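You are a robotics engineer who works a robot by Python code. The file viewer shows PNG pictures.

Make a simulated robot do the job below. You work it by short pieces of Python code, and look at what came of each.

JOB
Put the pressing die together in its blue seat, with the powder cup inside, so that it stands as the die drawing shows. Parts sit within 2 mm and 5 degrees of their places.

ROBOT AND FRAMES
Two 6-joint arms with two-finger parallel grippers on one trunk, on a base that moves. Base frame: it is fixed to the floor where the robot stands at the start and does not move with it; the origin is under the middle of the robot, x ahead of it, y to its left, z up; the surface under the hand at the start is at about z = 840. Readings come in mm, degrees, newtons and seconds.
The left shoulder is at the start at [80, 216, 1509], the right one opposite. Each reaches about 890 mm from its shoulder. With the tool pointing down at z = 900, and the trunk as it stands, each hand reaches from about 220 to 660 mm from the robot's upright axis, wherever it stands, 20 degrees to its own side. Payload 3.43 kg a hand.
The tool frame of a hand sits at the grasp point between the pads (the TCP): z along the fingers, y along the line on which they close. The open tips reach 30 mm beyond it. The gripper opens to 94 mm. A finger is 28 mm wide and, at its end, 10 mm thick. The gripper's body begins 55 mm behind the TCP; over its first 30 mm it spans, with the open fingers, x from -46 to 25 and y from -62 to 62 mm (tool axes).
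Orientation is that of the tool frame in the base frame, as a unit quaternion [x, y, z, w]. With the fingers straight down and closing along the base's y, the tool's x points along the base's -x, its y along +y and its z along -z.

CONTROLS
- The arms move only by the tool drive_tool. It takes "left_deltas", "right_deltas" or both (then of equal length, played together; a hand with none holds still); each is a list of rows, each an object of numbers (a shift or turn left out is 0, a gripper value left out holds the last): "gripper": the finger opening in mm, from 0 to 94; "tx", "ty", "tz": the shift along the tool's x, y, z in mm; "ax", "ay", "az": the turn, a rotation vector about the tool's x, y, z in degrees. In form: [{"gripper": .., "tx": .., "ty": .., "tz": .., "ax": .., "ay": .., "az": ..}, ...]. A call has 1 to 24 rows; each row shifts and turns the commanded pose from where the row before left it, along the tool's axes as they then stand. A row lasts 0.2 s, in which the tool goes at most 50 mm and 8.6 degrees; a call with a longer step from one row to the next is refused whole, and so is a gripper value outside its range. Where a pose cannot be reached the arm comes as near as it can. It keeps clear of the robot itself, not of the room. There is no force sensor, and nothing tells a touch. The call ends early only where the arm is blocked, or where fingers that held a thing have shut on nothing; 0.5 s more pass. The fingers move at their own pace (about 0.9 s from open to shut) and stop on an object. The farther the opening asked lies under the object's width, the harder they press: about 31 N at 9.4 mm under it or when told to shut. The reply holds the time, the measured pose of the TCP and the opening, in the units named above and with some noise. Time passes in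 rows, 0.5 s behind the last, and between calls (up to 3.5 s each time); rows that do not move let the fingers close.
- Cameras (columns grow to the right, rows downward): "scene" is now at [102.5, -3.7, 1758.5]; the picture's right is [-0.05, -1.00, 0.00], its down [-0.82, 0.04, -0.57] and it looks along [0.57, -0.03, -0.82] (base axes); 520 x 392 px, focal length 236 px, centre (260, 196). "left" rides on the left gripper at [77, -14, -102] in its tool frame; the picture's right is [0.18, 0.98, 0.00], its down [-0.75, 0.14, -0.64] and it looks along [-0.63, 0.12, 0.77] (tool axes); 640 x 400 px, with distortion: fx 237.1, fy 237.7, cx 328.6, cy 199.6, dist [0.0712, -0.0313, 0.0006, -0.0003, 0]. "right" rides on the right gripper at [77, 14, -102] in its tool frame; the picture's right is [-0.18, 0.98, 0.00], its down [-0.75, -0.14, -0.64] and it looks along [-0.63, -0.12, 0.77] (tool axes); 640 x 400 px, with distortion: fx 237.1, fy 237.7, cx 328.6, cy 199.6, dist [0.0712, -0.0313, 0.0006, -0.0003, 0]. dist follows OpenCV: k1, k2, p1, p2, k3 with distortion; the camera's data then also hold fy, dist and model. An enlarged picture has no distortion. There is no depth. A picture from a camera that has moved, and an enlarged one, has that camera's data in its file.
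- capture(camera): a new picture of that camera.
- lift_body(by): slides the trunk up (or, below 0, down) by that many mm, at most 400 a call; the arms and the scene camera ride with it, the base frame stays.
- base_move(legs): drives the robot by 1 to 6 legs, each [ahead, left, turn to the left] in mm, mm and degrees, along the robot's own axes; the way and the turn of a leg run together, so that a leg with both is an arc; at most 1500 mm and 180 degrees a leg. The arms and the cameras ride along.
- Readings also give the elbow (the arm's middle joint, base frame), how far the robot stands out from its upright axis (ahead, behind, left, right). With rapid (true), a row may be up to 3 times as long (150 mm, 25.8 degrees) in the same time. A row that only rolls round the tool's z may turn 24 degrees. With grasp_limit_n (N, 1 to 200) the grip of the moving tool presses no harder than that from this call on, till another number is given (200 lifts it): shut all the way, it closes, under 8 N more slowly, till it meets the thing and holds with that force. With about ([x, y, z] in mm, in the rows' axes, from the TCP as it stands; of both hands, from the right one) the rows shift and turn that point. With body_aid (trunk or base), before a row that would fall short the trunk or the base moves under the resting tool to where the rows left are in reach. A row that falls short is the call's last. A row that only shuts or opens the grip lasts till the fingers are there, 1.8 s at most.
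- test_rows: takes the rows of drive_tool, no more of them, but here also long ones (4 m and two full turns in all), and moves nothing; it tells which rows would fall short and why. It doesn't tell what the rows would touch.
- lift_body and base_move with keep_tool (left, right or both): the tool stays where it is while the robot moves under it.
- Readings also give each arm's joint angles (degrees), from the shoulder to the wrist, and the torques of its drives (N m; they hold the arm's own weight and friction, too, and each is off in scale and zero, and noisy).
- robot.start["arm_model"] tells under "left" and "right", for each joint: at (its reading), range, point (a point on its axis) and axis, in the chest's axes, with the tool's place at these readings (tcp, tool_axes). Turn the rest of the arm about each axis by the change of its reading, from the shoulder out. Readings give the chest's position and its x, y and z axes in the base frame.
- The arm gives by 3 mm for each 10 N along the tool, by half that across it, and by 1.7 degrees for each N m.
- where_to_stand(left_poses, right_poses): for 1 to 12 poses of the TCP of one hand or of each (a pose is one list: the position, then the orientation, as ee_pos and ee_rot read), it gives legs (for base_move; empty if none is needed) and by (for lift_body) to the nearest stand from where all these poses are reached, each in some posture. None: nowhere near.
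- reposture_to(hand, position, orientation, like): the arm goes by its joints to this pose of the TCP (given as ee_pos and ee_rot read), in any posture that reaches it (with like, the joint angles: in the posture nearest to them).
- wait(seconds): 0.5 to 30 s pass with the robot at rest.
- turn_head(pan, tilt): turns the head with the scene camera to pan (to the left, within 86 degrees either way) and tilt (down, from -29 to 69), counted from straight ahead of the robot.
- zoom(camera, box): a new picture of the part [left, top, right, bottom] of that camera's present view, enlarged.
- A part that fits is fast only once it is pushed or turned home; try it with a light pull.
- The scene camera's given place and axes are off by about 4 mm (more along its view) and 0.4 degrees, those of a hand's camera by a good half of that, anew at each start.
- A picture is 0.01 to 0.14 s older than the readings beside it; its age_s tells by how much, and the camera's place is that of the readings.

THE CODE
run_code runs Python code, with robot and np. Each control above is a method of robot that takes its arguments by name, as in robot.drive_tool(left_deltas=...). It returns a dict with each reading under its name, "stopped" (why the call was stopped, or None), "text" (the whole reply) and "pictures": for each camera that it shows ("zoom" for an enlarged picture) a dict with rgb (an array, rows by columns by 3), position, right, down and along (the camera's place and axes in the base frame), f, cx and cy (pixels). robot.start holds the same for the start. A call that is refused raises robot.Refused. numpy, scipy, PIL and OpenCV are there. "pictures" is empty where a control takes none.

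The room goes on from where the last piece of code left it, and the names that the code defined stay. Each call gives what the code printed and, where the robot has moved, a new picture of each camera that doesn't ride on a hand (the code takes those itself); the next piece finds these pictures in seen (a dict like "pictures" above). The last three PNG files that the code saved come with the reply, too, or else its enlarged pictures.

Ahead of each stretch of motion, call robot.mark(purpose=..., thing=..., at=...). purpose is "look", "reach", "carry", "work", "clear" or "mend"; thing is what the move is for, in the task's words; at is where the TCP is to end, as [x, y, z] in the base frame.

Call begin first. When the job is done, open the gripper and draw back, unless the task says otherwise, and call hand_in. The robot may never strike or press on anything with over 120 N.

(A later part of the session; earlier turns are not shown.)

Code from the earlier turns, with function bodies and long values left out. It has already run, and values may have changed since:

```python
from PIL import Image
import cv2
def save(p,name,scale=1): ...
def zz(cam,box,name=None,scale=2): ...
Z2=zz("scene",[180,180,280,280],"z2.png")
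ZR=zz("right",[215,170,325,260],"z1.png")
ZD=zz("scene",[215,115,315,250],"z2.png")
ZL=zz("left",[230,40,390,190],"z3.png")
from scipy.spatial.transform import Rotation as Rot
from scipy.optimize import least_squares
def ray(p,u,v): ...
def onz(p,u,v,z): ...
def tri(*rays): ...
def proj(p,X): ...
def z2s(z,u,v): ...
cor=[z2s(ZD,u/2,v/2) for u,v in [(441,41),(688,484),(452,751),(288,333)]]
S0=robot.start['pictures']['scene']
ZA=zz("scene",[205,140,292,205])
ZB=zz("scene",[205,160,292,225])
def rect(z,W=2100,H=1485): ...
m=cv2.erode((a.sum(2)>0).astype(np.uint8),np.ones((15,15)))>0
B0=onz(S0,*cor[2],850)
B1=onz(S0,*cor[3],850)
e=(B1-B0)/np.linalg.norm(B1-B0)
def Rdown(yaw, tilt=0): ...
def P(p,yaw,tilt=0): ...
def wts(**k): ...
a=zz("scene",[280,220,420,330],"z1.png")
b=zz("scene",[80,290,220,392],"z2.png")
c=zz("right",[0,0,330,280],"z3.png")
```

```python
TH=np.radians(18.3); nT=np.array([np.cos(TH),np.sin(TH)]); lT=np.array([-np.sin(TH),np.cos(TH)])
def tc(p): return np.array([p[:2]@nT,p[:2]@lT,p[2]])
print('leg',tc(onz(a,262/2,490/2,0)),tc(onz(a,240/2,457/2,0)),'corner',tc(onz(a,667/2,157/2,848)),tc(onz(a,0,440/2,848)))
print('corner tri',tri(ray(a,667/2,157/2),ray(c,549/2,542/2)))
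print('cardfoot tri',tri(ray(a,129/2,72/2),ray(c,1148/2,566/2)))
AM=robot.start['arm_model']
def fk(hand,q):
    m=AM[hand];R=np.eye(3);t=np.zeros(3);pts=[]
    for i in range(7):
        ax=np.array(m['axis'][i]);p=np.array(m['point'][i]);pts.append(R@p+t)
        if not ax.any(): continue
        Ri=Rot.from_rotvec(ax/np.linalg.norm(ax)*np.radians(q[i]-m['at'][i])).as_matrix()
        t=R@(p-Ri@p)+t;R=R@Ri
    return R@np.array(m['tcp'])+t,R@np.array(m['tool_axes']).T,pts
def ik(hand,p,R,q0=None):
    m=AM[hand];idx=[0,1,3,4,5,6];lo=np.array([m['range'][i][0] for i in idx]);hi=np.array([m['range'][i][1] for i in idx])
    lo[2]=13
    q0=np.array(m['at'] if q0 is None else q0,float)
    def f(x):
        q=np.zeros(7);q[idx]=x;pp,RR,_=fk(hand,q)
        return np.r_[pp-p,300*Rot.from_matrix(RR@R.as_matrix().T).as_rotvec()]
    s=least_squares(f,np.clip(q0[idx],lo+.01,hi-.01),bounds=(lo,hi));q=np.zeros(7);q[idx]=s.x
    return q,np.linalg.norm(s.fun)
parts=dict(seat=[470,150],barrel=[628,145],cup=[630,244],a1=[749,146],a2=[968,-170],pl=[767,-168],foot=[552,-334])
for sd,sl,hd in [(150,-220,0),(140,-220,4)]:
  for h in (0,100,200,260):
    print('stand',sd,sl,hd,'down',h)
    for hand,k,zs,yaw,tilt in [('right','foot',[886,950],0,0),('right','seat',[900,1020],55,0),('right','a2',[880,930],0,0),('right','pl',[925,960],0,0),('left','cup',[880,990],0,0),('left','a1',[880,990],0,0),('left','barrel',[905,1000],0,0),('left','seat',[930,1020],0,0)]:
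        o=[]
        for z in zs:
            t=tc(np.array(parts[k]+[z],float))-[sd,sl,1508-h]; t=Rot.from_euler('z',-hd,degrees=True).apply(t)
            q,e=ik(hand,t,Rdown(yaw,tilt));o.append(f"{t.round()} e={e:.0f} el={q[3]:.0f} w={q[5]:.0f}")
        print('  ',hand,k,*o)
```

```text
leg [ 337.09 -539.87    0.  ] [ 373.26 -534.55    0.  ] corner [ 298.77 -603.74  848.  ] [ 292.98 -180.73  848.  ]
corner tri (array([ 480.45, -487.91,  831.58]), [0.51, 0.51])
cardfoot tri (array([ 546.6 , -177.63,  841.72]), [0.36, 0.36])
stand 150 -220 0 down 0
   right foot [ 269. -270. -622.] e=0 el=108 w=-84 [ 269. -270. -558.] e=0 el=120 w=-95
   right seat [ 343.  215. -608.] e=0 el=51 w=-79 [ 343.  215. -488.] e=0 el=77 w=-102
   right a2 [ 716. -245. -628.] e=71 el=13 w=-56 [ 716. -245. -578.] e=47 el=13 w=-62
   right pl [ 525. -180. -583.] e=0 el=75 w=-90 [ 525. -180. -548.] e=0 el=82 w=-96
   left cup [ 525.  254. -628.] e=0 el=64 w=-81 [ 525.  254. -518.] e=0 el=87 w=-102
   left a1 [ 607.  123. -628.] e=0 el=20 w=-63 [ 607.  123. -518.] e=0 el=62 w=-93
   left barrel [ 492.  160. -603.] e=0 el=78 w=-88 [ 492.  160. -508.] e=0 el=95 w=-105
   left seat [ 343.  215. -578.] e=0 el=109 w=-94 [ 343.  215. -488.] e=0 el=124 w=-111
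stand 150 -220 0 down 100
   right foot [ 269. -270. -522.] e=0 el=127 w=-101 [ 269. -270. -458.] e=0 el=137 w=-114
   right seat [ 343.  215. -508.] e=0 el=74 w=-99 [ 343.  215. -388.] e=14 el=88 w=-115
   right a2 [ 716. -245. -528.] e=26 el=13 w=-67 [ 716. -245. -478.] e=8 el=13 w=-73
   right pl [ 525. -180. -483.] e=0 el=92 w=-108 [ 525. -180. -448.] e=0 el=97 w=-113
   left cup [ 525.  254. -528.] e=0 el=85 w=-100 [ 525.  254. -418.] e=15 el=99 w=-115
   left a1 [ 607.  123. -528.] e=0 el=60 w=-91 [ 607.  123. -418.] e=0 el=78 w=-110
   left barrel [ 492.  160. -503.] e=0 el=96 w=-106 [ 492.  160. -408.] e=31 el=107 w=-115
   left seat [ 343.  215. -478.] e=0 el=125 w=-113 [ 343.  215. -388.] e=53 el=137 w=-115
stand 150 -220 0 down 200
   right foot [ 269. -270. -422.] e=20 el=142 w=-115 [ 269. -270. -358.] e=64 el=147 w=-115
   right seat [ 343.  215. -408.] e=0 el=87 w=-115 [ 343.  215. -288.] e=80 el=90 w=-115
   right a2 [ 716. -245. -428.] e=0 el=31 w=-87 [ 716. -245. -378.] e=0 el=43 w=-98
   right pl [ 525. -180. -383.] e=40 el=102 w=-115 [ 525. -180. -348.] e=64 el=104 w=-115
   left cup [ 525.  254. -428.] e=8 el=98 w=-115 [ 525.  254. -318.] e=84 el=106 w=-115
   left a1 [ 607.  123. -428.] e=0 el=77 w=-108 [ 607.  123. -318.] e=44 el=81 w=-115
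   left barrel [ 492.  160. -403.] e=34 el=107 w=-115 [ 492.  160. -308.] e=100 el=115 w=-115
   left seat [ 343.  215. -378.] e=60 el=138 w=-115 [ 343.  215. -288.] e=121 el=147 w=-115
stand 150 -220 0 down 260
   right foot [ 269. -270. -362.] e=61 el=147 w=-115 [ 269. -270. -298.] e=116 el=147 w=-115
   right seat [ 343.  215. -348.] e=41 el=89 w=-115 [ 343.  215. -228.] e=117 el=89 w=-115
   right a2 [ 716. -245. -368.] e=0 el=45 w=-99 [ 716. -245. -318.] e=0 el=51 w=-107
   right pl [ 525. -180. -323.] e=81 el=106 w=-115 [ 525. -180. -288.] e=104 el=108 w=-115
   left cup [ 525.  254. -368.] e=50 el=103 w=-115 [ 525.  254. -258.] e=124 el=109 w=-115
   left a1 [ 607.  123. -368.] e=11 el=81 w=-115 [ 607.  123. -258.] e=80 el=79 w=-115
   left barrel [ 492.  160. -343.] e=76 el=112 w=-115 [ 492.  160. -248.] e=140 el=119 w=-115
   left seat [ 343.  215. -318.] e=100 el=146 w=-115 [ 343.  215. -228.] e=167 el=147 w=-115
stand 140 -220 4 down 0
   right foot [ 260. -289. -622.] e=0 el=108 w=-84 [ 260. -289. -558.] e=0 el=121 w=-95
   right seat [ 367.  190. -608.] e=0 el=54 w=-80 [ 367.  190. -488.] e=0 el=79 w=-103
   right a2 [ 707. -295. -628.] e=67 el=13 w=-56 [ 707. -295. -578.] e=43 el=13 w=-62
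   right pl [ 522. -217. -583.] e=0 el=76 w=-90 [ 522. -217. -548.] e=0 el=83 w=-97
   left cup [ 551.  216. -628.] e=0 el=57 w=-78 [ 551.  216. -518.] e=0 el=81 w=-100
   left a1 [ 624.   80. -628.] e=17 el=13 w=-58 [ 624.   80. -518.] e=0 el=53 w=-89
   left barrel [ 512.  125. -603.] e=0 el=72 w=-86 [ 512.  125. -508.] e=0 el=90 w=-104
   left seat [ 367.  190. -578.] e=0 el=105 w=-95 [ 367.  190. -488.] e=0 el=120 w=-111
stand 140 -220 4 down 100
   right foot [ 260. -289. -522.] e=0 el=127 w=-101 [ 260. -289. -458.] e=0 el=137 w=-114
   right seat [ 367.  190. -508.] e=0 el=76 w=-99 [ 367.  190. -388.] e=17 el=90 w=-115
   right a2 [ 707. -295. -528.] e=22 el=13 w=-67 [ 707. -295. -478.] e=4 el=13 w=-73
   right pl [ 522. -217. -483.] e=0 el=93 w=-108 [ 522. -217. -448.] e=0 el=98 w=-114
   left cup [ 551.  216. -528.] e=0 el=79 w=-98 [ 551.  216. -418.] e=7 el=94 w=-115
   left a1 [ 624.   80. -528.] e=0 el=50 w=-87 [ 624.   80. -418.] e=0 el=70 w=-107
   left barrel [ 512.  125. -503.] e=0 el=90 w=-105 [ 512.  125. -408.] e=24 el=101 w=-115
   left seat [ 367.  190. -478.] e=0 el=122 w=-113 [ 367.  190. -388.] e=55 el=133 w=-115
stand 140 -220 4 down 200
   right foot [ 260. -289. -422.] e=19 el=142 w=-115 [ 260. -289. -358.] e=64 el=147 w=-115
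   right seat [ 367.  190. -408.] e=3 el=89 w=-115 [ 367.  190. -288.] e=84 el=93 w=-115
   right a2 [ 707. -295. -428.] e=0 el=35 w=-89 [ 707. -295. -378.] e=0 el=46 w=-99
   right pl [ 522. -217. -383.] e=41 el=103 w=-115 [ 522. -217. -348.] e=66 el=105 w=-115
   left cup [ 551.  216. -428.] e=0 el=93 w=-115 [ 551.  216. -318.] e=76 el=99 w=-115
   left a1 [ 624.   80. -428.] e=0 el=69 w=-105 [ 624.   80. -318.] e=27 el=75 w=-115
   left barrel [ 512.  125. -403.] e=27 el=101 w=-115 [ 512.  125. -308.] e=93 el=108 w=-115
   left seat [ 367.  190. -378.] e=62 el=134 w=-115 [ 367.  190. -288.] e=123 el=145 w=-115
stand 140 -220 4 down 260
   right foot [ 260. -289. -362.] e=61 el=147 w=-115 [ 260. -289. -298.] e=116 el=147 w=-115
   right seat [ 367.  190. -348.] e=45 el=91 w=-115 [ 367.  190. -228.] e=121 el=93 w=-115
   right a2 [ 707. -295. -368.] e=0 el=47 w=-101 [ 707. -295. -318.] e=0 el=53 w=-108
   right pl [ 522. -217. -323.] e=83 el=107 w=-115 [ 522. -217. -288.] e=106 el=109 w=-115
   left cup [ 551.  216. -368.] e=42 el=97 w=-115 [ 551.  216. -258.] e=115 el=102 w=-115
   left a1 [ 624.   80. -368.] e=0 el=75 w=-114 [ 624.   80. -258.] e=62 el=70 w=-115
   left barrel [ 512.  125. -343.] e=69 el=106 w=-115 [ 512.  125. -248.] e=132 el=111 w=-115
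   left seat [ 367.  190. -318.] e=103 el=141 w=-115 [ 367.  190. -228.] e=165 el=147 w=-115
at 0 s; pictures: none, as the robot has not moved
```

```python
from scipy.spatial.transform import Slerp
r=robot.capture(camera="right"); print(r.keys()); print(r['text'])
for i in range(3):
    r=robot.capture(camera="right"); print(r['pictures']['right']['position'], r['pictures']['right']['along']*1000)
ST=dict(robot.start)
def upd(r):
    for k,v in r.items():
        if k!='pictures': ST[k]=v
    return r
def pose(h): return np.array(ST[h+'_ee_pos'],float),Rot.from_quat(ST[h+'_ee_rot'])
def smooth_path(p0,R0,wps,blend=40):
    # polyline with rounded corners; returns dense pos, rot
    pts=[p0]+[np.array(w[0],float) for w in wps];Rs=[R0]+[w[1] for w in wps]
    L=[max(np.linalg.norm(pts[i+1]-pts[i]),np.degrees((Rs[i+1]*Rs[i].inv()).magnitude())*5.5,1e-3) for i in range(len(wps))]
    s=np.r_[0,np.cumsum(L)];ss=np.linspace(0,s[-1],600)
    rv=np.array([(R*R0.inv()).as_rotvec() for R in Rs])
    X=np.c_[np.array(pts),rv];lin=lambda t:np.array([np.interp(t,s,X[:,j]) for j in range(6)]).T
    D=lin(ss)
    for i in range(1,len(pts)-1):
        b=min(blend if np.isscalar(blend) else blend[i-1],L[i-1]*(.5 if i>1 else .8),L[i]*(.5 if i<len(pts)-2 else .8))
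        m=(ss>s[i]-b)&(ss<s[i]+b);u=((ss[m]-s[i]+b)/(2*b))[:,None]
        D[m]=(1-u)**2*lin(s[i]-b)+2*u*(1-u)*X[i]+u**2*lin(s[i]+b)
    return ss,D
def plan(h,wps,v=40,n=None,grip=None,blend=40,start=None,grip_from=0):
    p0,R0=start or pose(h);ss,D=smooth_path(p0,R0,wps,blend)
    def prof(n):
        k=np.arange(n);w=np.minimum(np.minimum((k+.7)/2.5,(n-k-.4)/2.8),1);return w/w.sum()
    if n is None:
        n=1
        while prof(n).max()*ss[-1]>v: n+=1
    t=np.cumsum(prof(n))*ss[-1];rows=[];p,R=p0,R0
    for i,tt in enumerate(t):
        x=np.array([np.interp(tt,ss,D[:,j]) for j in range(6)]);pn=x[:3];Rn=Rot.from_rotvec(x[3:])*R0
        d=R.inv().apply(pn-p);a=np.degrees((R.inv()*Rn).as_rotvec())
        row=dict(zip(['tx','ty','tz','ax','ay','az'],[round(float(q),3) for q in np.r_[d,a]]))
        if grip is not None and i>=grip_from: row['gripper']=float(grip)
        rows.append(row);p,R=pn,Rn
    return rows
def show():
    for h in('left','right'):
        p,R=pose(h);print(h,p,'rpy',(R*Rot.from_quat([0,1,0,0]).inv()).as_euler('xyz',degrees=True),'w',ST[h+'_width'],'q',ST[h+'_joint angles'],'tau',ST[h+'_joint torques'])
    print('t',ST['t'],'stopped',ST['stopped'],'robot',ST['robot x, y, heading'],'chest',ST['chest position'])
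def drive(**k):
    r=upd(robot.drive_tool(**k));show();return r
rl=plan('left',[([560,420,1105],Rdown(22)),([450,586,1100],Rdown(45))],blend=100)
rr=plan('right',[([264,-285,1000],Rdown(-10))],n=len(rl))
print(len(rl));print(robot.test_rows(left_deltas=rl,right_deltas=rr)['text'])
for zt in (841,):
    B0=onz(S0,*cor[2],zt);B1=onz(S0,*cor[3],zt);e=(B1-B0)/np.linalg.norm(B1-B0);print(tc(B0),tc(B1))
    for k,B in ((1,B0),(0,B1)):
        o,d=ray(S0,*cor[k]);t=((B-o)@e)/(d@e);print(tc(o+t*d),np.linalg.norm(o+t*d-B))
print('a2',tc(onz(ZD,626/2,235/2,853)),'pl',tc(onz(ZD,656/2,375/2,905)),'foot',tc(onz(ZR,570/2,490/2,867)))
```

```text
dict_keys(['stopped', 'text', 'taken', 'pictures'])
taken
[ 331.6 -198.9 1101.6] [ 632.  -118.1 -765.9]
[ 331.6 -198.9 1101.6] [ 632.  -118.1 -765.9]
[ 331.6 -198.9 1101.6] [ 632.  -118.1 -765.9]
13
every row is in reach
[ 467.89 -150.77  841.  ] [ 881.8  -152.41  841.  ]
[ 467.29 -302.21 1099.82] 299.8726798844526
[ 881.2  -302.17 1106.76] 305.0533744479659
a2 [ 872.01 -469.19  853.  ] pl [ 679.95 -403.24  905.  ] foot [ 421.65 -492.86  867.  ]
at 0 s; pictures: scene
```

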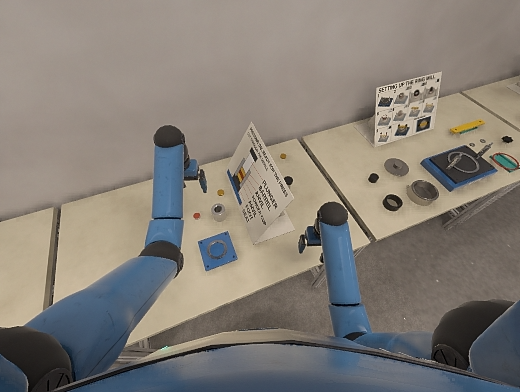

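```python
LOG=[]
def look(cam,X,tag,mm=90,name=None,base=None,scale=2):
    b=base or robot.capture(camera=cam)['pictures'][cam]
    H,W=b['rgb'].shape[:2];X=np.array(X,float)
    u,v=proj(b,X)[0];dep=(X-b['position'])@b['along']
    hh=max(H/6,mm*b['f']/dep)/2;ww=hh*W/H
    u=np.clip(u,ww,W-ww);v=np.clip(v,hh,H-hh)
    z=robot.zoom(camera=cam,box=[int(round(u-ww)),int(round(v-hh)),int(round(u+ww)),int(round(v+hh))])['pictures']['zoom']
    z=dict(z);z['cam']=cam;z['tag']=tag;z['t']=ST['t']
    if cam!='scene': z['tcp']=pose(cam);z['w']=ST[cam+'_width']
    LOG.append(z)
    if name: save(z,name,scale)
    return z
G=dict(seat=[470,150,858],barrel=[629,145,904],cup=[633,246,852],a1=[753,148,854],a2=[975,-172,853],pl=[772,-169,905],foot=[555,-335,862])
for k in ('seat','barrel','cup','a1','a2','pl'): look('scene',G[k],k)
for k in ('barrel','cup','a1'): look('left',G[k],k)
for k in ('foot','a1'): look('right',G[k],k)
robot.mark(purpose="reach",thing="foot",at=[555,-335,880])
r=drive(left_deltas=rl,right_deltas=rr)
print(r['text'])
for h in('left','right'):
    c=robot.capture(camera=h)['pictures'][h];p,R=pose(h);print(h,R.inv().apply(c['position']-p),R.inv().apply(c['along'])*1000);save(c,h+'.png')
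```

```text
left [ 448.6  586.4 1101.2] rpy [-0.09 -0.21 44.82] w 94.0 q [45.1, 30.5, 0.0, 82.8, 0.1, -113.1, -0.3] tau [-1.03, 14.19, 0.26, 6.28, 0.02, 0.08, -0.18]
right [ 263.6 -284.6  999.7] rpy [ 0.02 -0.23 -9.87] w 93.7 q [20.6, -25.2, 0.0, 129.0, 0.0, -103.6, -10.8] tau [0.13, 1.09, 0.02, 7.76, -0.12, -0.07, 0.04]
t 3.0 stopped None robot [-1.2, 3.1, -0.1] chest [-0.3, 0.4, 1507.7]
t: 3.0
left_ee_pos: [448.6, 586.4, 1101.2]
left_ee_rot: [-0.381, 0.924, 0.0, 0.002]
left_width: 94.0
left_joint angles: [45.1, 30.5, 0.0, 82.8, 0.1, -113.1, -0.3]
left_joint torques: [-1.03, 14.19, 0.26, 6.28, 0.02, 0.08, -0.18]
left_elbow: [233.8, 370.7, 1214.4]
right_ee_pos: [263.6, -284.6, 999.7]
right_ee_rot: [0.086, 0.996, 0.0, 0.002]
right_width: 93.7
right_joint angles: [20.6, -25.2, 0.0, 129.0, 0.0, -103.6, -10.8]
right_joint torques: [0.13, 1.09, 0.02, 7.76, -0.12, -0.07, 0.04]
right_elbow: [-32.7, -174.0, 1166.1]
left joints allow a turn about the tool's z of: [170.0, -170.0]
right joints allow a turn about the tool's z of: [180.0, -160.0]
trunk travel left (down, up): [-840.0, 0.0]
robot x, y, heading: [-1.2, 3.1, -0.1]
stands out: [503.0, 332.0, 641.0, 349.0]
chest position: [-0.3, 0.4, 1507.7]
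chest axes: [[1.0, 0.0, -0.0001], [0.0, 1.0, -0.0001], [0.0001, 0.0001, 1.0]]
head pan, tilt: [-3.0, 55.5]
left [  77.37  -14.54 -100.06] [-630.57  118.53  766.96]
right [  75.95   13.65 -102.7 ] [-630.2  -116.84  767.68]
at 3 s; pictures: scene, left.png, right.png
```

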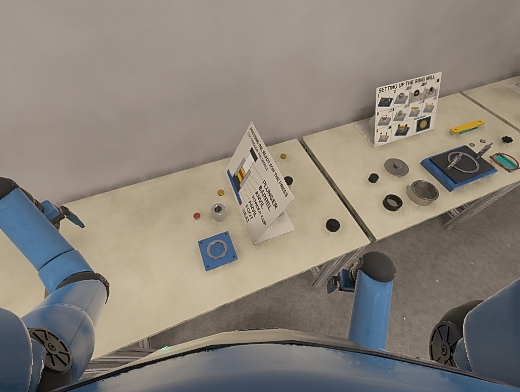

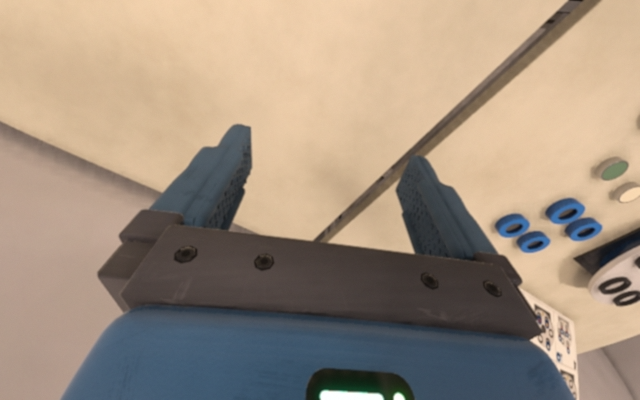

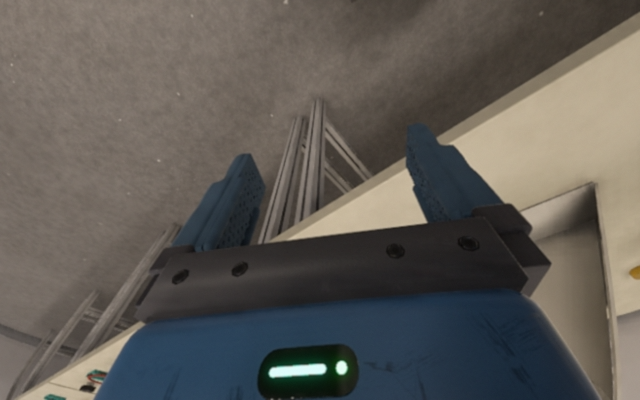

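```python
zf=look('scene',G['foot'],'foot',name='z1.png')
c=zz('right',[270,0,520,156],'z2.png')
print(onz(c,320,10,0),onz(c,120,250,0),tc(onz(c,120,250,0)))
```

```text
[299.02 -49.95   0.  ] [ 500.91 -431.9     0.  ] [ 339.96 -567.34    0.  ]
at 3 s; pictures: z1.png, z2.png
```

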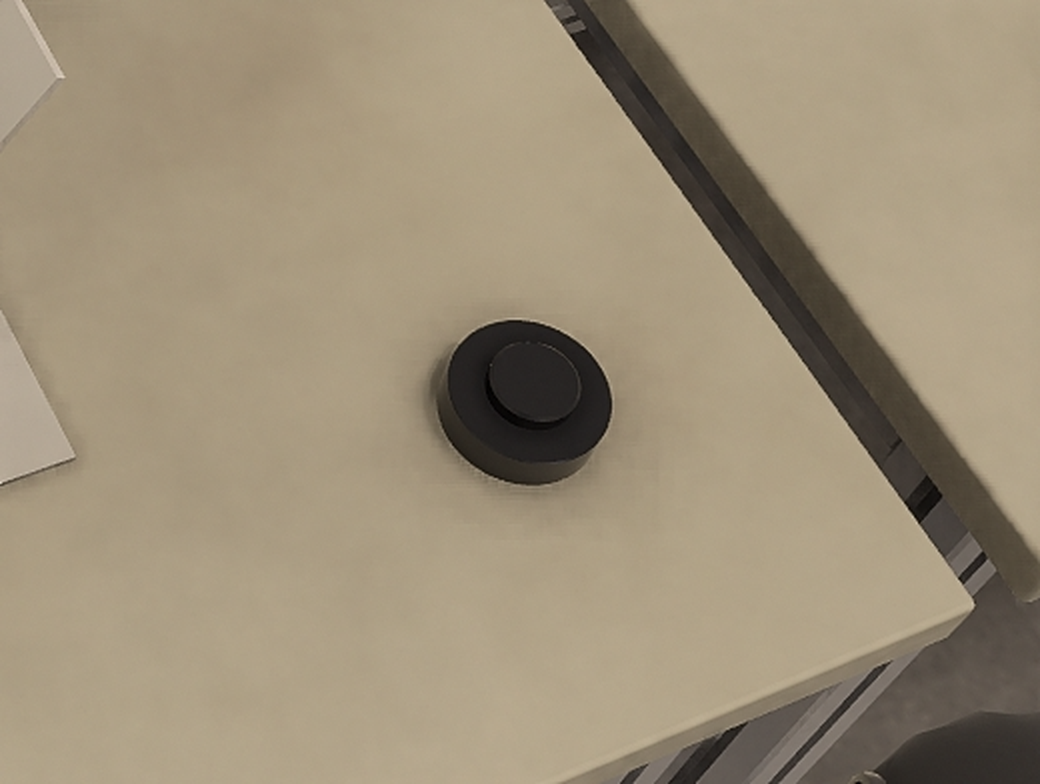

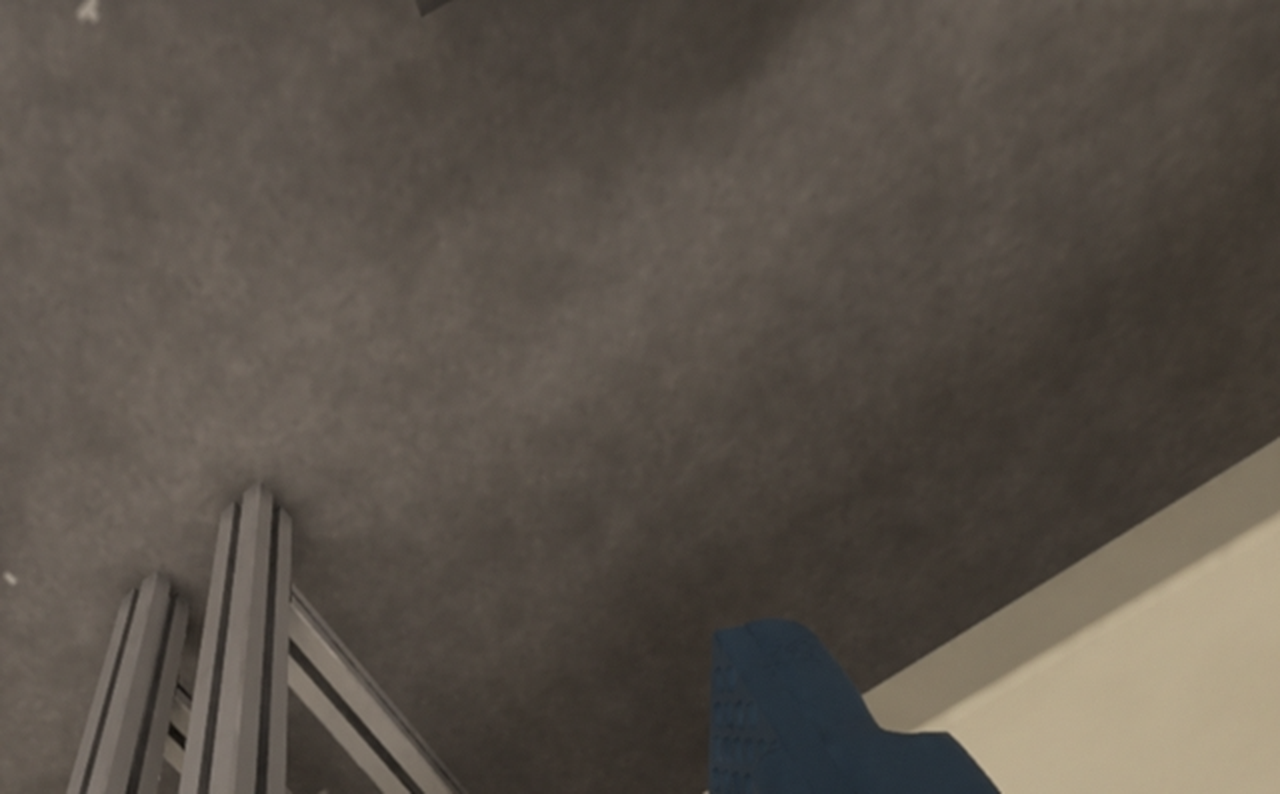

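```python
tgt=152*nT-212*lT
x,y,hd=ST['robot x, y, heading'];th=np.radians(18.3-hd)
d=Rot.from_euler('z',-hd,degrees=True).apply([tgt[0]-x,tgt[1]-y,0])[:2]
V=np.array([[np.sin(th),-(1-np.cos(th))],[1-np.cos(th),np.sin(th)]])/th
ab=np.linalg.solve(V,d);print(tgt,ab)
r=upd(robot.base_move(legs=[[float(ab[0]),float(ab[1]),float(18.3-hd)]]));print(r['text'])
print(tc(np.array(ST['robot x, y, heading'])))
c=robot.capture(camera='right')['pictures']['right'];save(c,'right.png',2)
zf=look('right',G['foot'],'foot',mm=100,name='z1.png')
```

```text
[ 210.88 -153.55] [ 185.43 -189.03]
t: 5.7
left_ee_pos: [452.0, 542.6, 1101.6]
left_ee_rot: [-0.524, 0.852, 0.002, 0.001]
left_width: 94.0
left_joint angles: [45.1, 30.4, 0.0, 82.9, 0.0, -113.2, -0.4]
left_joint torques: [-0.7, 14.24, 0.21, 6.18, 0.04, 0.03, -0.12]
left_elbow: [313.0, 267.0, 1216.8]
right_ee_pos: [552.2, -342.5, 998.6]
right_ee_rot: [-0.076, 0.997, 0.0, 0.001]
right_width: 93.7
right_joint angles: [20.7, -25.2, 0.0, 129.0, 0.0, -103.6, -10.9]
right_joint torques: [0.51, 0.7, 0.12, 7.75, -0.03, -0.13, -0.02]
right_elbow: [234.7, -329.6, 1164.9]
trunk travel left (down, up): [-840.0, 0.0]
robot x, y, heading: [213.0, -154.2, 18.5]
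stands out: [504.0, 362.0, 639.0, 378.0]
chest position: [212.4, -154.7, 1507.9]
chest axes: [[0.9486, 0.3164, -0.0012], [-0.3164, 0.9486, 0.0007], [0.0013, -0.0003, 1.0]]
head pan, tilt: [-3.0, 55.5]
[ 153.81 -213.28   18.5 ]
at 6 s; pictures: scene, right.png, z1.png
```

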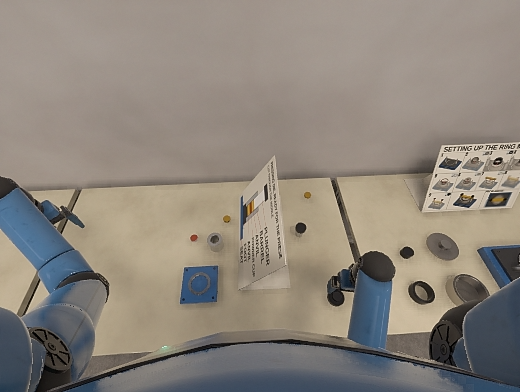

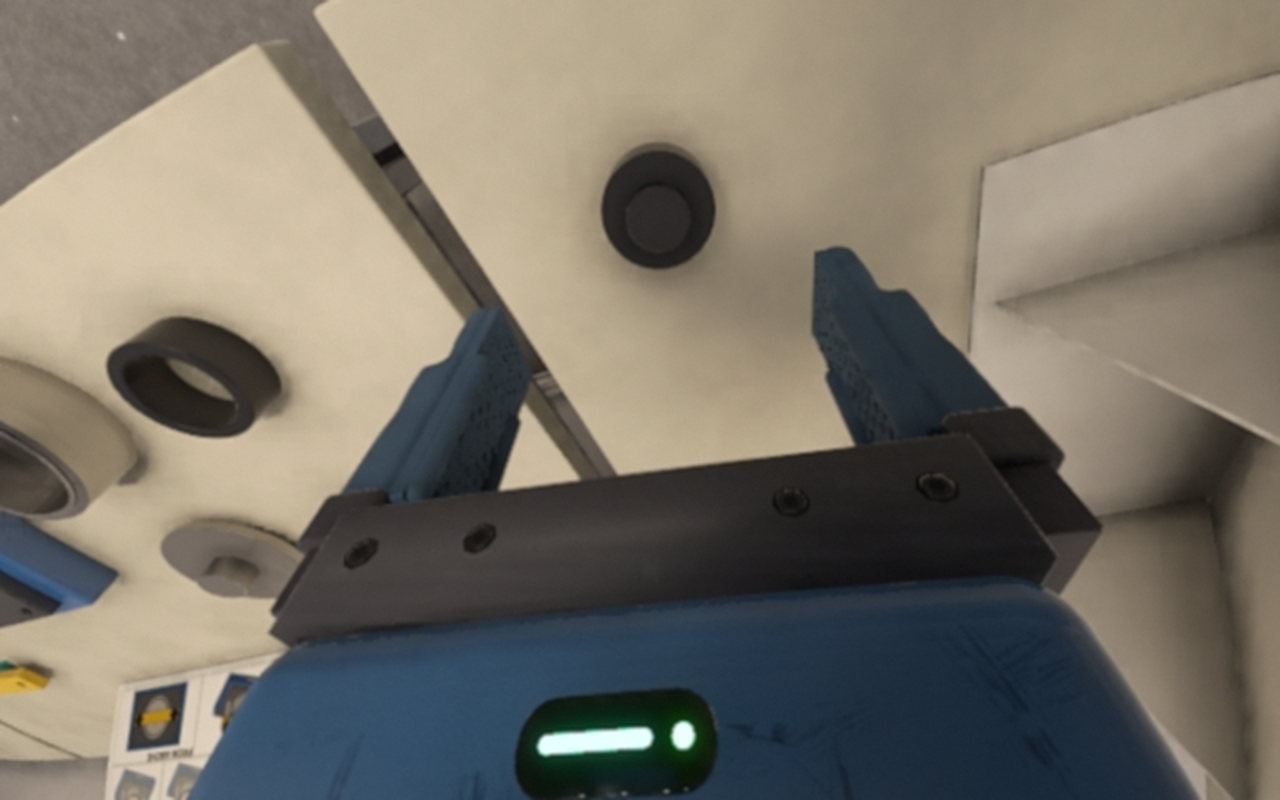

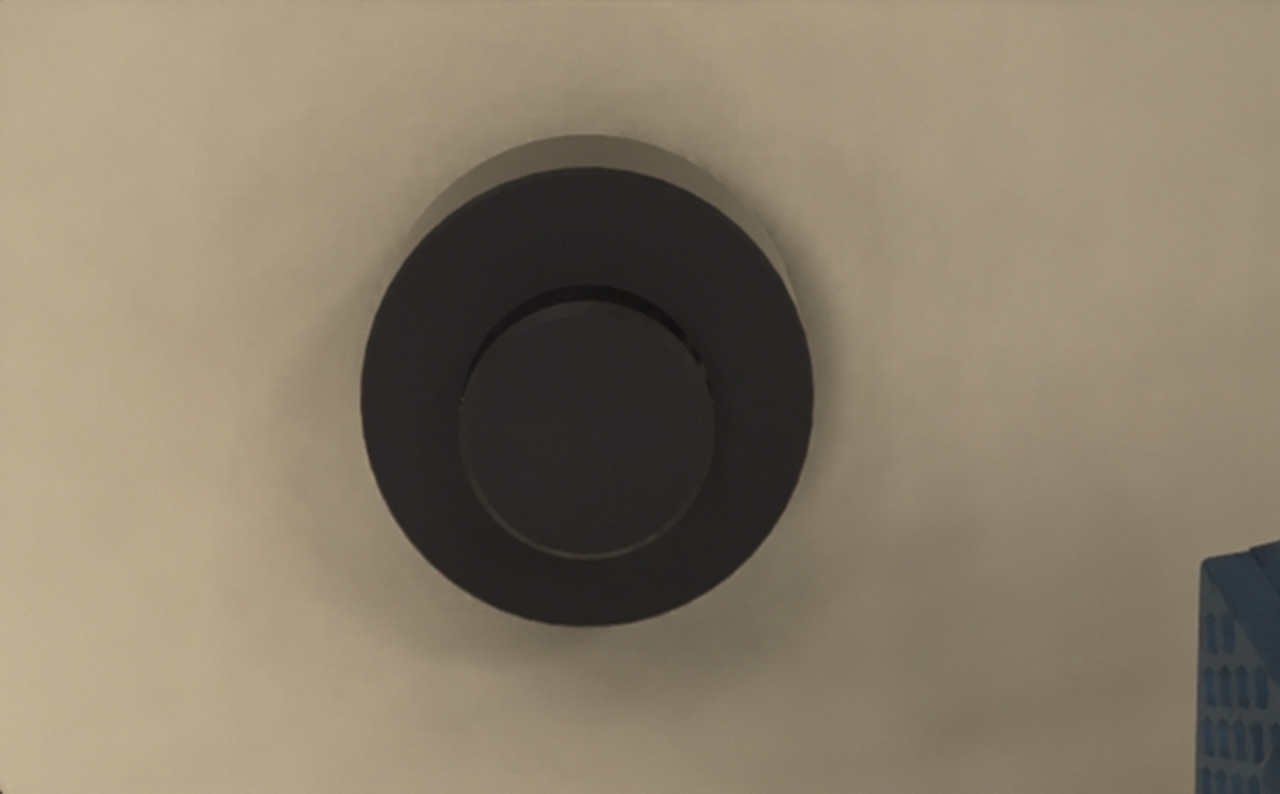

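```python
from scipy.ndimage import map_coordinates,gaussian_filter,gaussian_filter1d
def circ(c,r,a): return np.c_[c[0]+r*np.cos(a),c[1]+r*np.sin(a),np.full(len(a),c[2])]
def edges(p,c,r,w,arcs=None,sign=0,N=120,gam=.6,minstr=0.0):
    # angles are counted from the direction that points away from the camera
    img=gaussian_filter((p['rgb'].astype(float)/255)**gam,(.7,.7,0));H,W=img.shape[:2]
    a0=np.arctan2(c[1]-p['position'][1],c[0]-p['position'][0])
    A=np.linspace(-180,180,N,endpoint=False)
    if arcs: A=np.array([a for a in A if any((a-lo)%360<=(hi-lo) for lo,hi in arcs)])
    out=[]
    for a in np.radians(A)+a0:
        q0=proj(p,circ(c,r-w,np.array([a])))[0];q1=proj(p,circ(c,r+w,np.array([a])))[0]
        if min(*q0,*q1)<2 or max(q0[0],q1[0])>W-2 or max(q0[1],q1[1])>H-2: continue
        n=max(int(np.linalg.norm(q1-q0)*4),9);t=np.linspace(0,1,n);Q=q0+(q1-q0)*t[:,None]
        S=np.stack([map_coordinates(img[...,k],[Q[:,1]-.5,Q[:,0]-.5],order=1) for k in range(3)],1)
        g=gaussian_filter1d(S,2,axis=0,order=1,mode='nearest')*4
        s=np.linalg.norm(g,axis=1) if sign==0 else sign*g.sum(1)/1.7
        i=np.argmax(s)
        if i==0 or i==n-1 or s[i]<minstr: continue
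        dd=(s[i-1]-s[i+1])/(2*(s[i-1]-2*s[i]+s[i+1])+1e-12)
        out.append(q0+(q1-q0)*(i+dd)/(n-1))
    return np.array(out)
def rfit(XY,rfix=None,tol=.3,r0=None):
    rng=np.random.default_rng(0);best=None
    for _ in range(400):
        s=XY[rng.choice(len(XY),3,replace=False)]
        try: k=np.linalg.solve(np.c_[2*s,np.ones(3)],(s**2).sum(1))
        except: continue
        r=np.sqrt(max(k[2]+k[0]**2+k[1]**2,0))
        if r0 and abs(r-r0)>.08*r0: continue
        e=np.abs(np.linalg.norm(XY-k[:2],axis=1)-r);sc=np.minimum(e,tol).sum()
        if best is None or sc<best[0]: best=(sc,k[:2],r,e<tol)
    _,c,r,m=best
    for _ in range(2):
        s=least_squares(lambda x:np.linalg.norm(XY[m]-x[:2],axis=1)-(rfix or x[2]),np.r_[c,r]);c=s.x[:2];r=rfix or s.x[2]
        e=np.linalg.norm(XY-c,axis=1)-r
        if (np.abs(e)<tol).sum()>5: m=np.abs(e)<tol
    return c,r,m,e[m].std()
def fitc(p,c,r,ws=(4,1.2),tol=.3,rfix=False,**k):
    c=np.array(c,float);r0=r
    for w in ws:
        E=edges(p,c,r,w,**k);XY=np.array([onz(p,u,v,c[2])[:2] for u,v in E])
        c[:2],r,m,sd=rfit(XY,r0 if rfix else None,tol,r0)
    return dict(c=c,r=r,E=E[m],n=(int(m.sum()),len(m)),sd=sd,p=p)
def pf(n,f): print(n,f['c'],'D=%.2f'%(2*f['r']),f['n'],'sd %.2f'%f['sd'])
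def draw(p,fs,name,scale=2,circles=(),gam=1):
    im=cv2.resize((255*(p['rgb']/255.)**gam).astype(np.uint8),None,fx=scale,fy=scale,interpolation=cv2.INTER_CUBIC)
    for f in fs:
        for u,v in f['E']: cv2.circle(im,(int((u*scale-.5)*16),int((v*scale-.5)*16)),20,(0,255,0),-1,cv2.LINE_AA,4)
    for c,r in circles:
        for u,v in proj(p,circ(c,r,np.linspace(0,2*np.pi,72,endpoint=False))): cv2.circle(im,(int((u*scale-.5)*16),int((v*scale-.5)*16)),16,(0,255,255),-1,cv2.LINE_AA,4)
    if name: Image.fromarray(im).save(name)
    return im
def get(cam,tag): return [z for z in LOG if z['cam']==cam and z['tag']==tag]
f1=fitc(zf,onz(zf,587/2,397/2,860),29);pf('foot now',f1)
z0=get('right','foot')[0]
f0=fitc(z0,f1['c'],29,ws=(5,1.5),arcs=[(-30,170)],sign=1);pf('foot start',f0);draw(z0,[f0],'z1.png')
zs=get('scene','foot')[0];f2=fitc(zs,onz(zs,530/2,391/2,860),29,sign=1,tol=.5);pf('foot scene',f2)
def multi(fs,rfix=None):
    def res(x): return np.concatenate([np.linalg.norm(np.array([onz(f['p'],u,v,x[2])[:2] for u,v in f['E']])-x[:2],axis=1)-(rfix or x[3]) for f in fs])
    s=least_squares(res,np.r_[fs[0]['c'],fs[0]['r']]);return s.x,s.fun.std()
print(multi([f0,f1]),multi([f1],29))
for k in ('seat','barrel','cup','a1','a2','pl'): look('scene',G[k],k)
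save(get('scene','pl')[-1],'z2.png',2);save(get('scene','barrel')[-1],'z3.png',2)
```

```text
foot now [ 558.65 -342.02  860.  ] D=56.86 (120, 120) sd 0.03
foot start [ 555.11 -338.19  860.  ] D=57.12 (59, 65) sd 0.03
foot scene [ 555.38 -339.69  860.  ] D=57.54 (112, 120) sd 0.13
(array([ 560.94, -342.  ,  853.59,   29.26]), np.float64(0.13115336334577202)) (array([ 560.32, -342.06,  855.18,   28.43]), np.float64(0.029431210222466326))
at 6 s; pictures: z1.png, z2.png, z3.png
```

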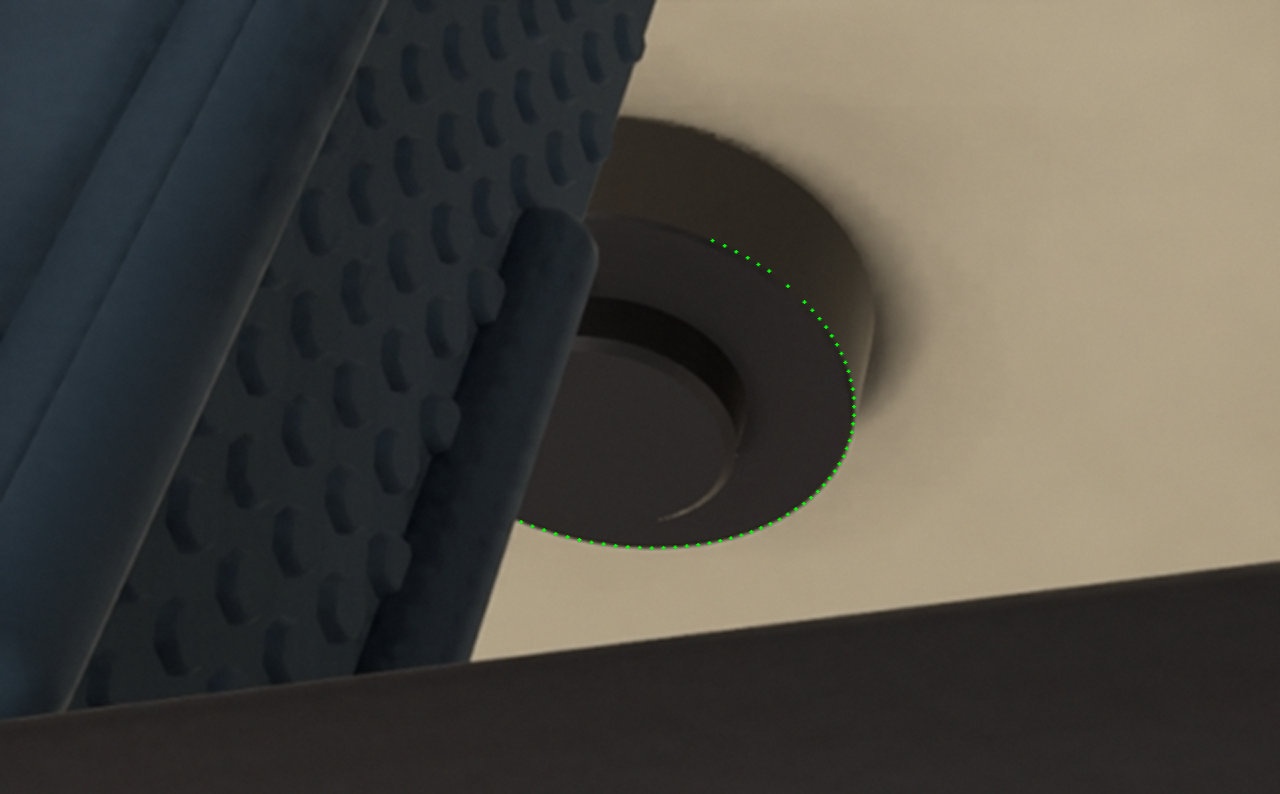

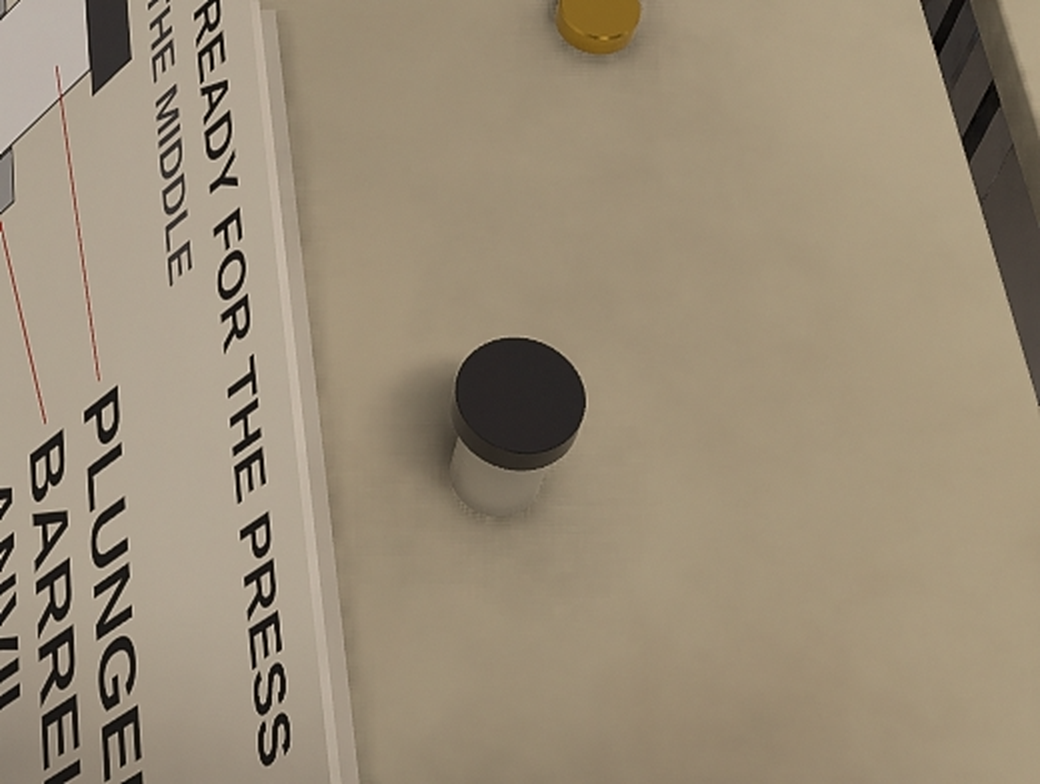

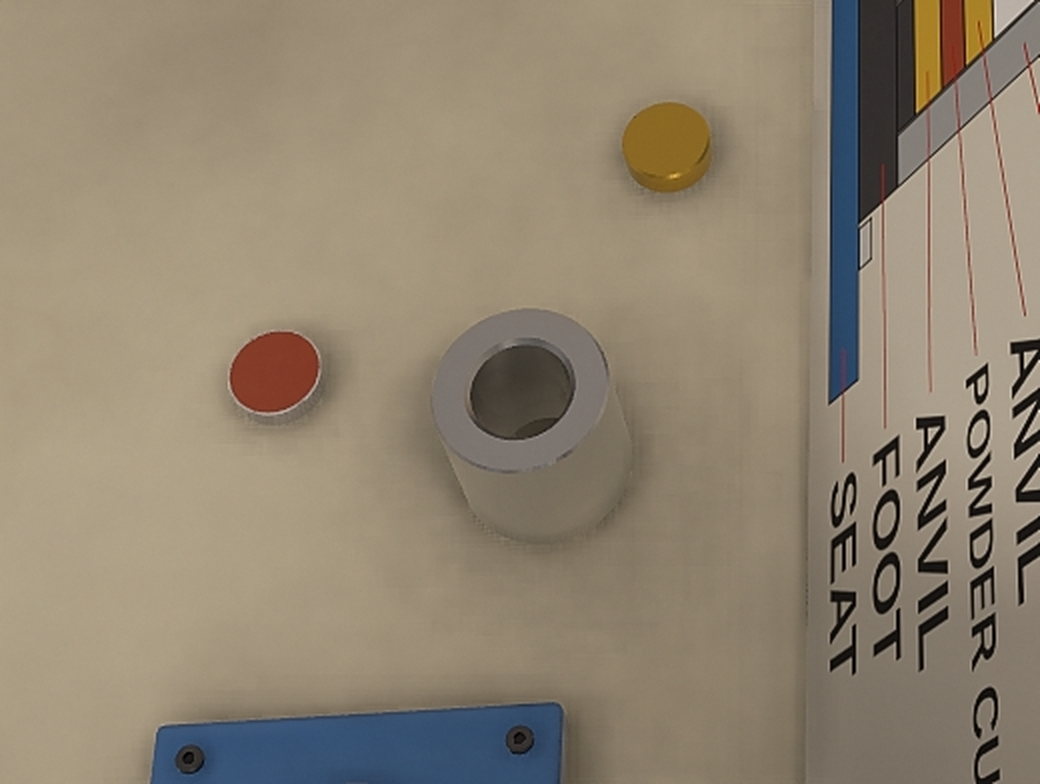

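```python
def tool2base(h,x):
    p,R=pose(h);return p+R.apply(x)
def bright(p,name,g=.55,scale=2):
    im=(255*(p['rgb']/255.)**g).astype(np.uint8);Image.fromarray(cv2.resize(im,None,fx=scale,fy=scale,interpolation=cv2.INTER_CUBIC)).save(name)
RFa=look('right',tool2base('right',[0,-49,22]),'fingerA',mm=20);bright(RFa,'z1.png')
RFb=look('right',tool2base('right',[0,49,22]),'fingerB',mm=20);bright(RFb,'z2.png')
RS=zz('right',[160,150,490,356]);bright(RS,'z3.png')
```

```text
at 6 s; pictures: z1.png, z2.png, z3.png
```

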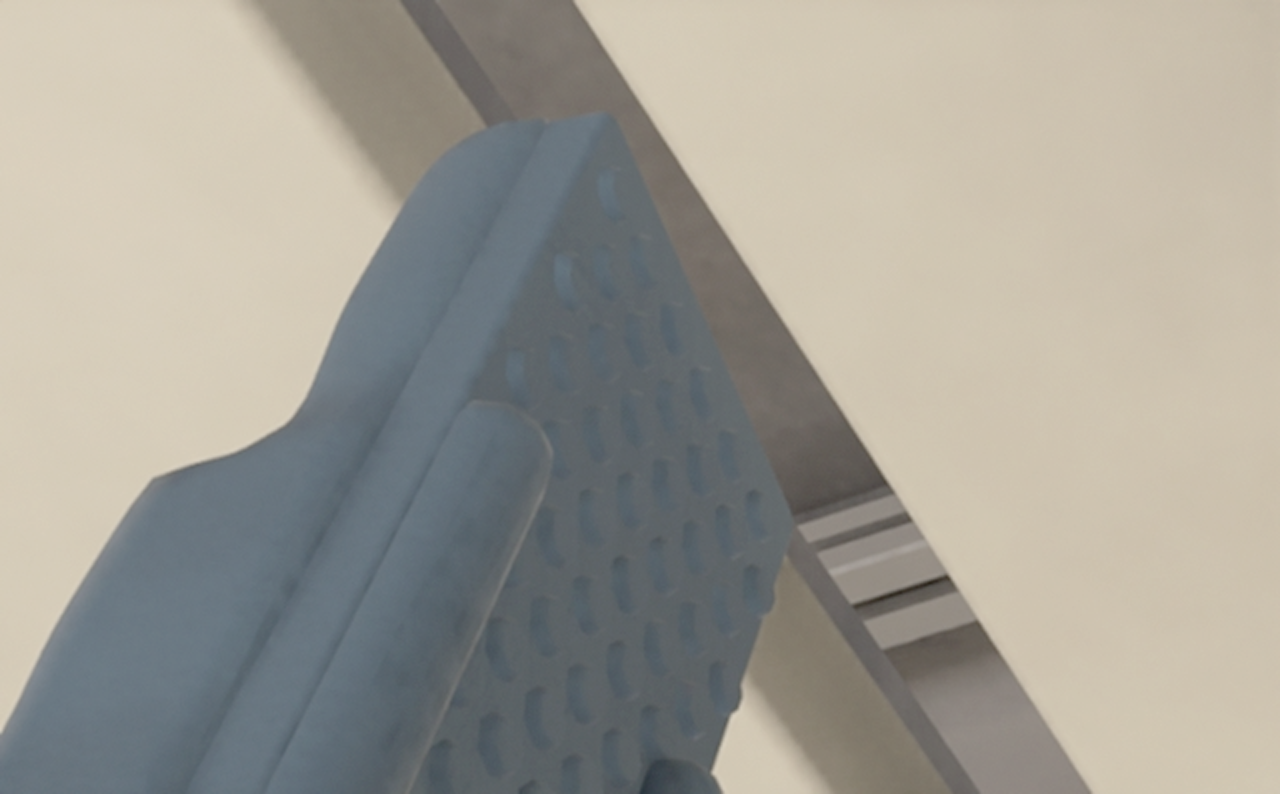

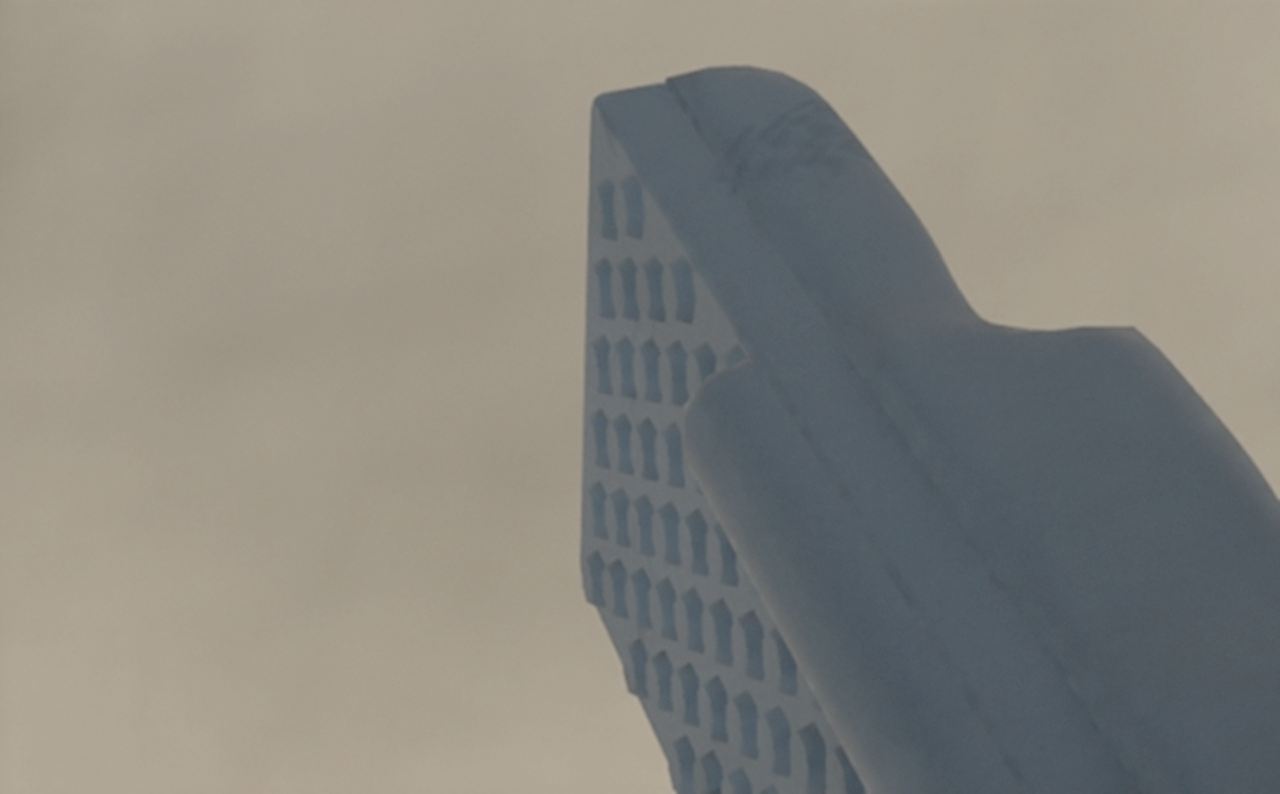

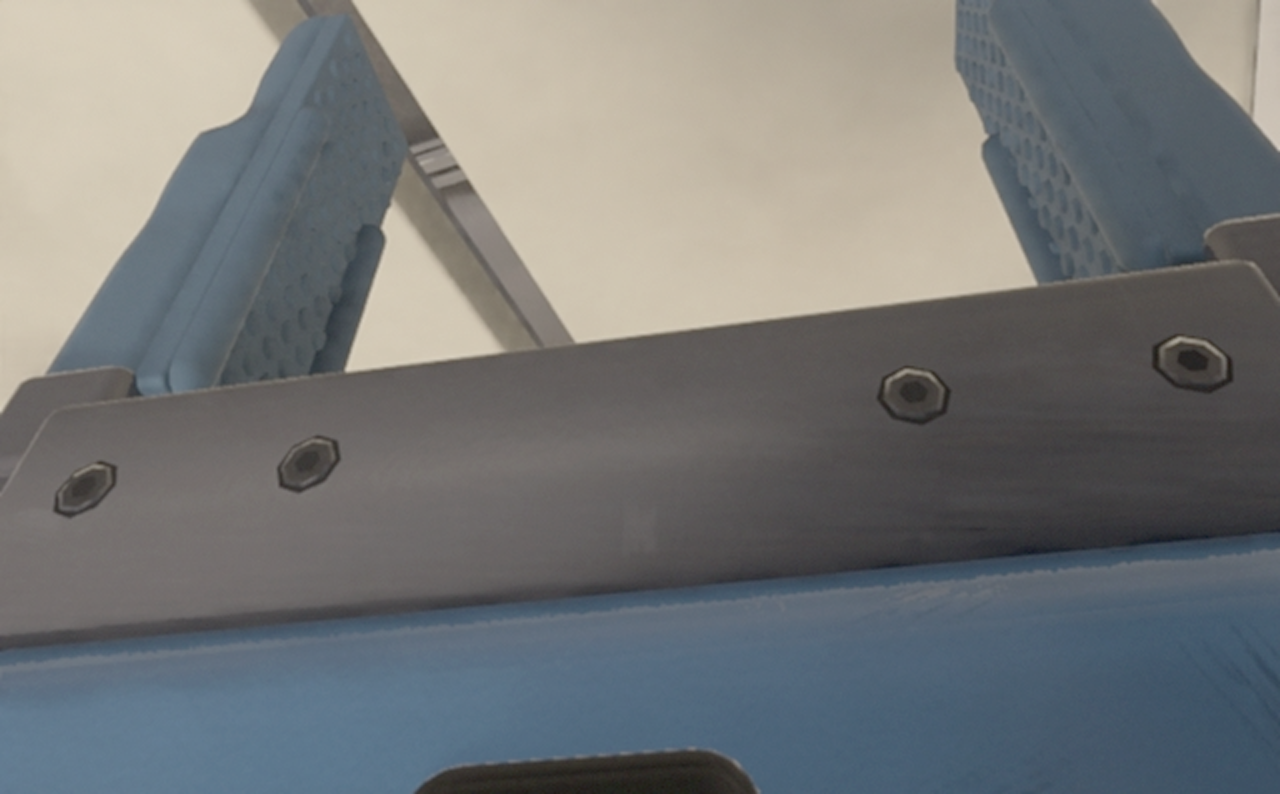

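```python
def mount(h):
    s=1 if h=='right' else -1;az=np.radians(10.5)*s;pt=np.radians(40)
    al=np.array([-np.sin(pt)*np.cos(az),-np.sin(pt)*np.sin(az),np.cos(pt)]);ri=np.array([-np.sin(az),np.cos(az),0]);dn=np.cross(al,ri)
    return np.array([76.8,14.2*s,-101.8]),np.c_[ri,dn,al]
def camtool(p,h):
    c,M=mount(h);R=Rot.from_matrix(np.c_[p['right'],p['down'],p['along']]@M.T)
    return np.array(p['position'])-R.apply(c),R
def intool(p,h):
    c,M=mount(h);q=dict(p);q.update(position=c,right=M[:,0],down=M[:,1],along=M[:,2]);return q
for z in LOG:
    if z['cam']!='scene' and z['tag'] in('foot','cup'):
        p,R=camtool(z,z['cam']);print(z['cam'],p-z['tcp'][0],np.degrees((R*z['tcp'][1].inv()).as_rotvec()))
def pair(h,pa,ua,pb,ub,w):
    oa,da=ray(intool(pa,h),ua[0]/2,ua[1]/2);ob,db=ray(intool(pb,h),ub[0]/2,ub[1]/2)
    return tri((oa+[0,w/2,0],da),(ob-[0,w/2,0],db))
for w in (93.7,95):
    print(w,pair('right',RFa,(611,112),RFb,(594,97),w),pair('right',RFa,(794,527),RFb,(582,575),w))
print(pair('right',RS,(85,489),RS,(1192,363),80),pair('right',RS,(309,463),RS,(914,394),44))
LFa=look('left',tool2base('left',[0,-49,22]),'fingerA',mm=20);bright(LFa,'z1.png')
LFb=look('left',tool2base('left',[0,49,22]),'fingerB',mm=20);bright(LFb,'z2.png')
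LS=zz('left',[170,150,510,362]);bright(LS,'z3.png')
```

```text
left [-1.22 -0.33  0.11] [-0.07  0.06  0.07]
right [ 0.8   0.78 -0.78] [ 0.08  0.11 -0.05]
right [1.24 0.03 0.86] [ 0.01  0.07 -0.23]
93.7 (array([14.33,  0.94, 28.73]), [0.03, 0.03]) (array([-12.51,   0.96,  28.64]), [0.14, 0.14])
95 (array([13.46,  0.75, 30.54]), [0.03, 0.03]) (array([-13.75,   0.77,  30.45]), [0.14, 0.14])
(array([ 23.02,   0.38, -61.85]), [0.05, 0.05]) (array([ 22.9 ,   0.38, -61.71]), [0.03, 0.03])
at 6 s; pictures: z1.png, z2.png, z3.png
```

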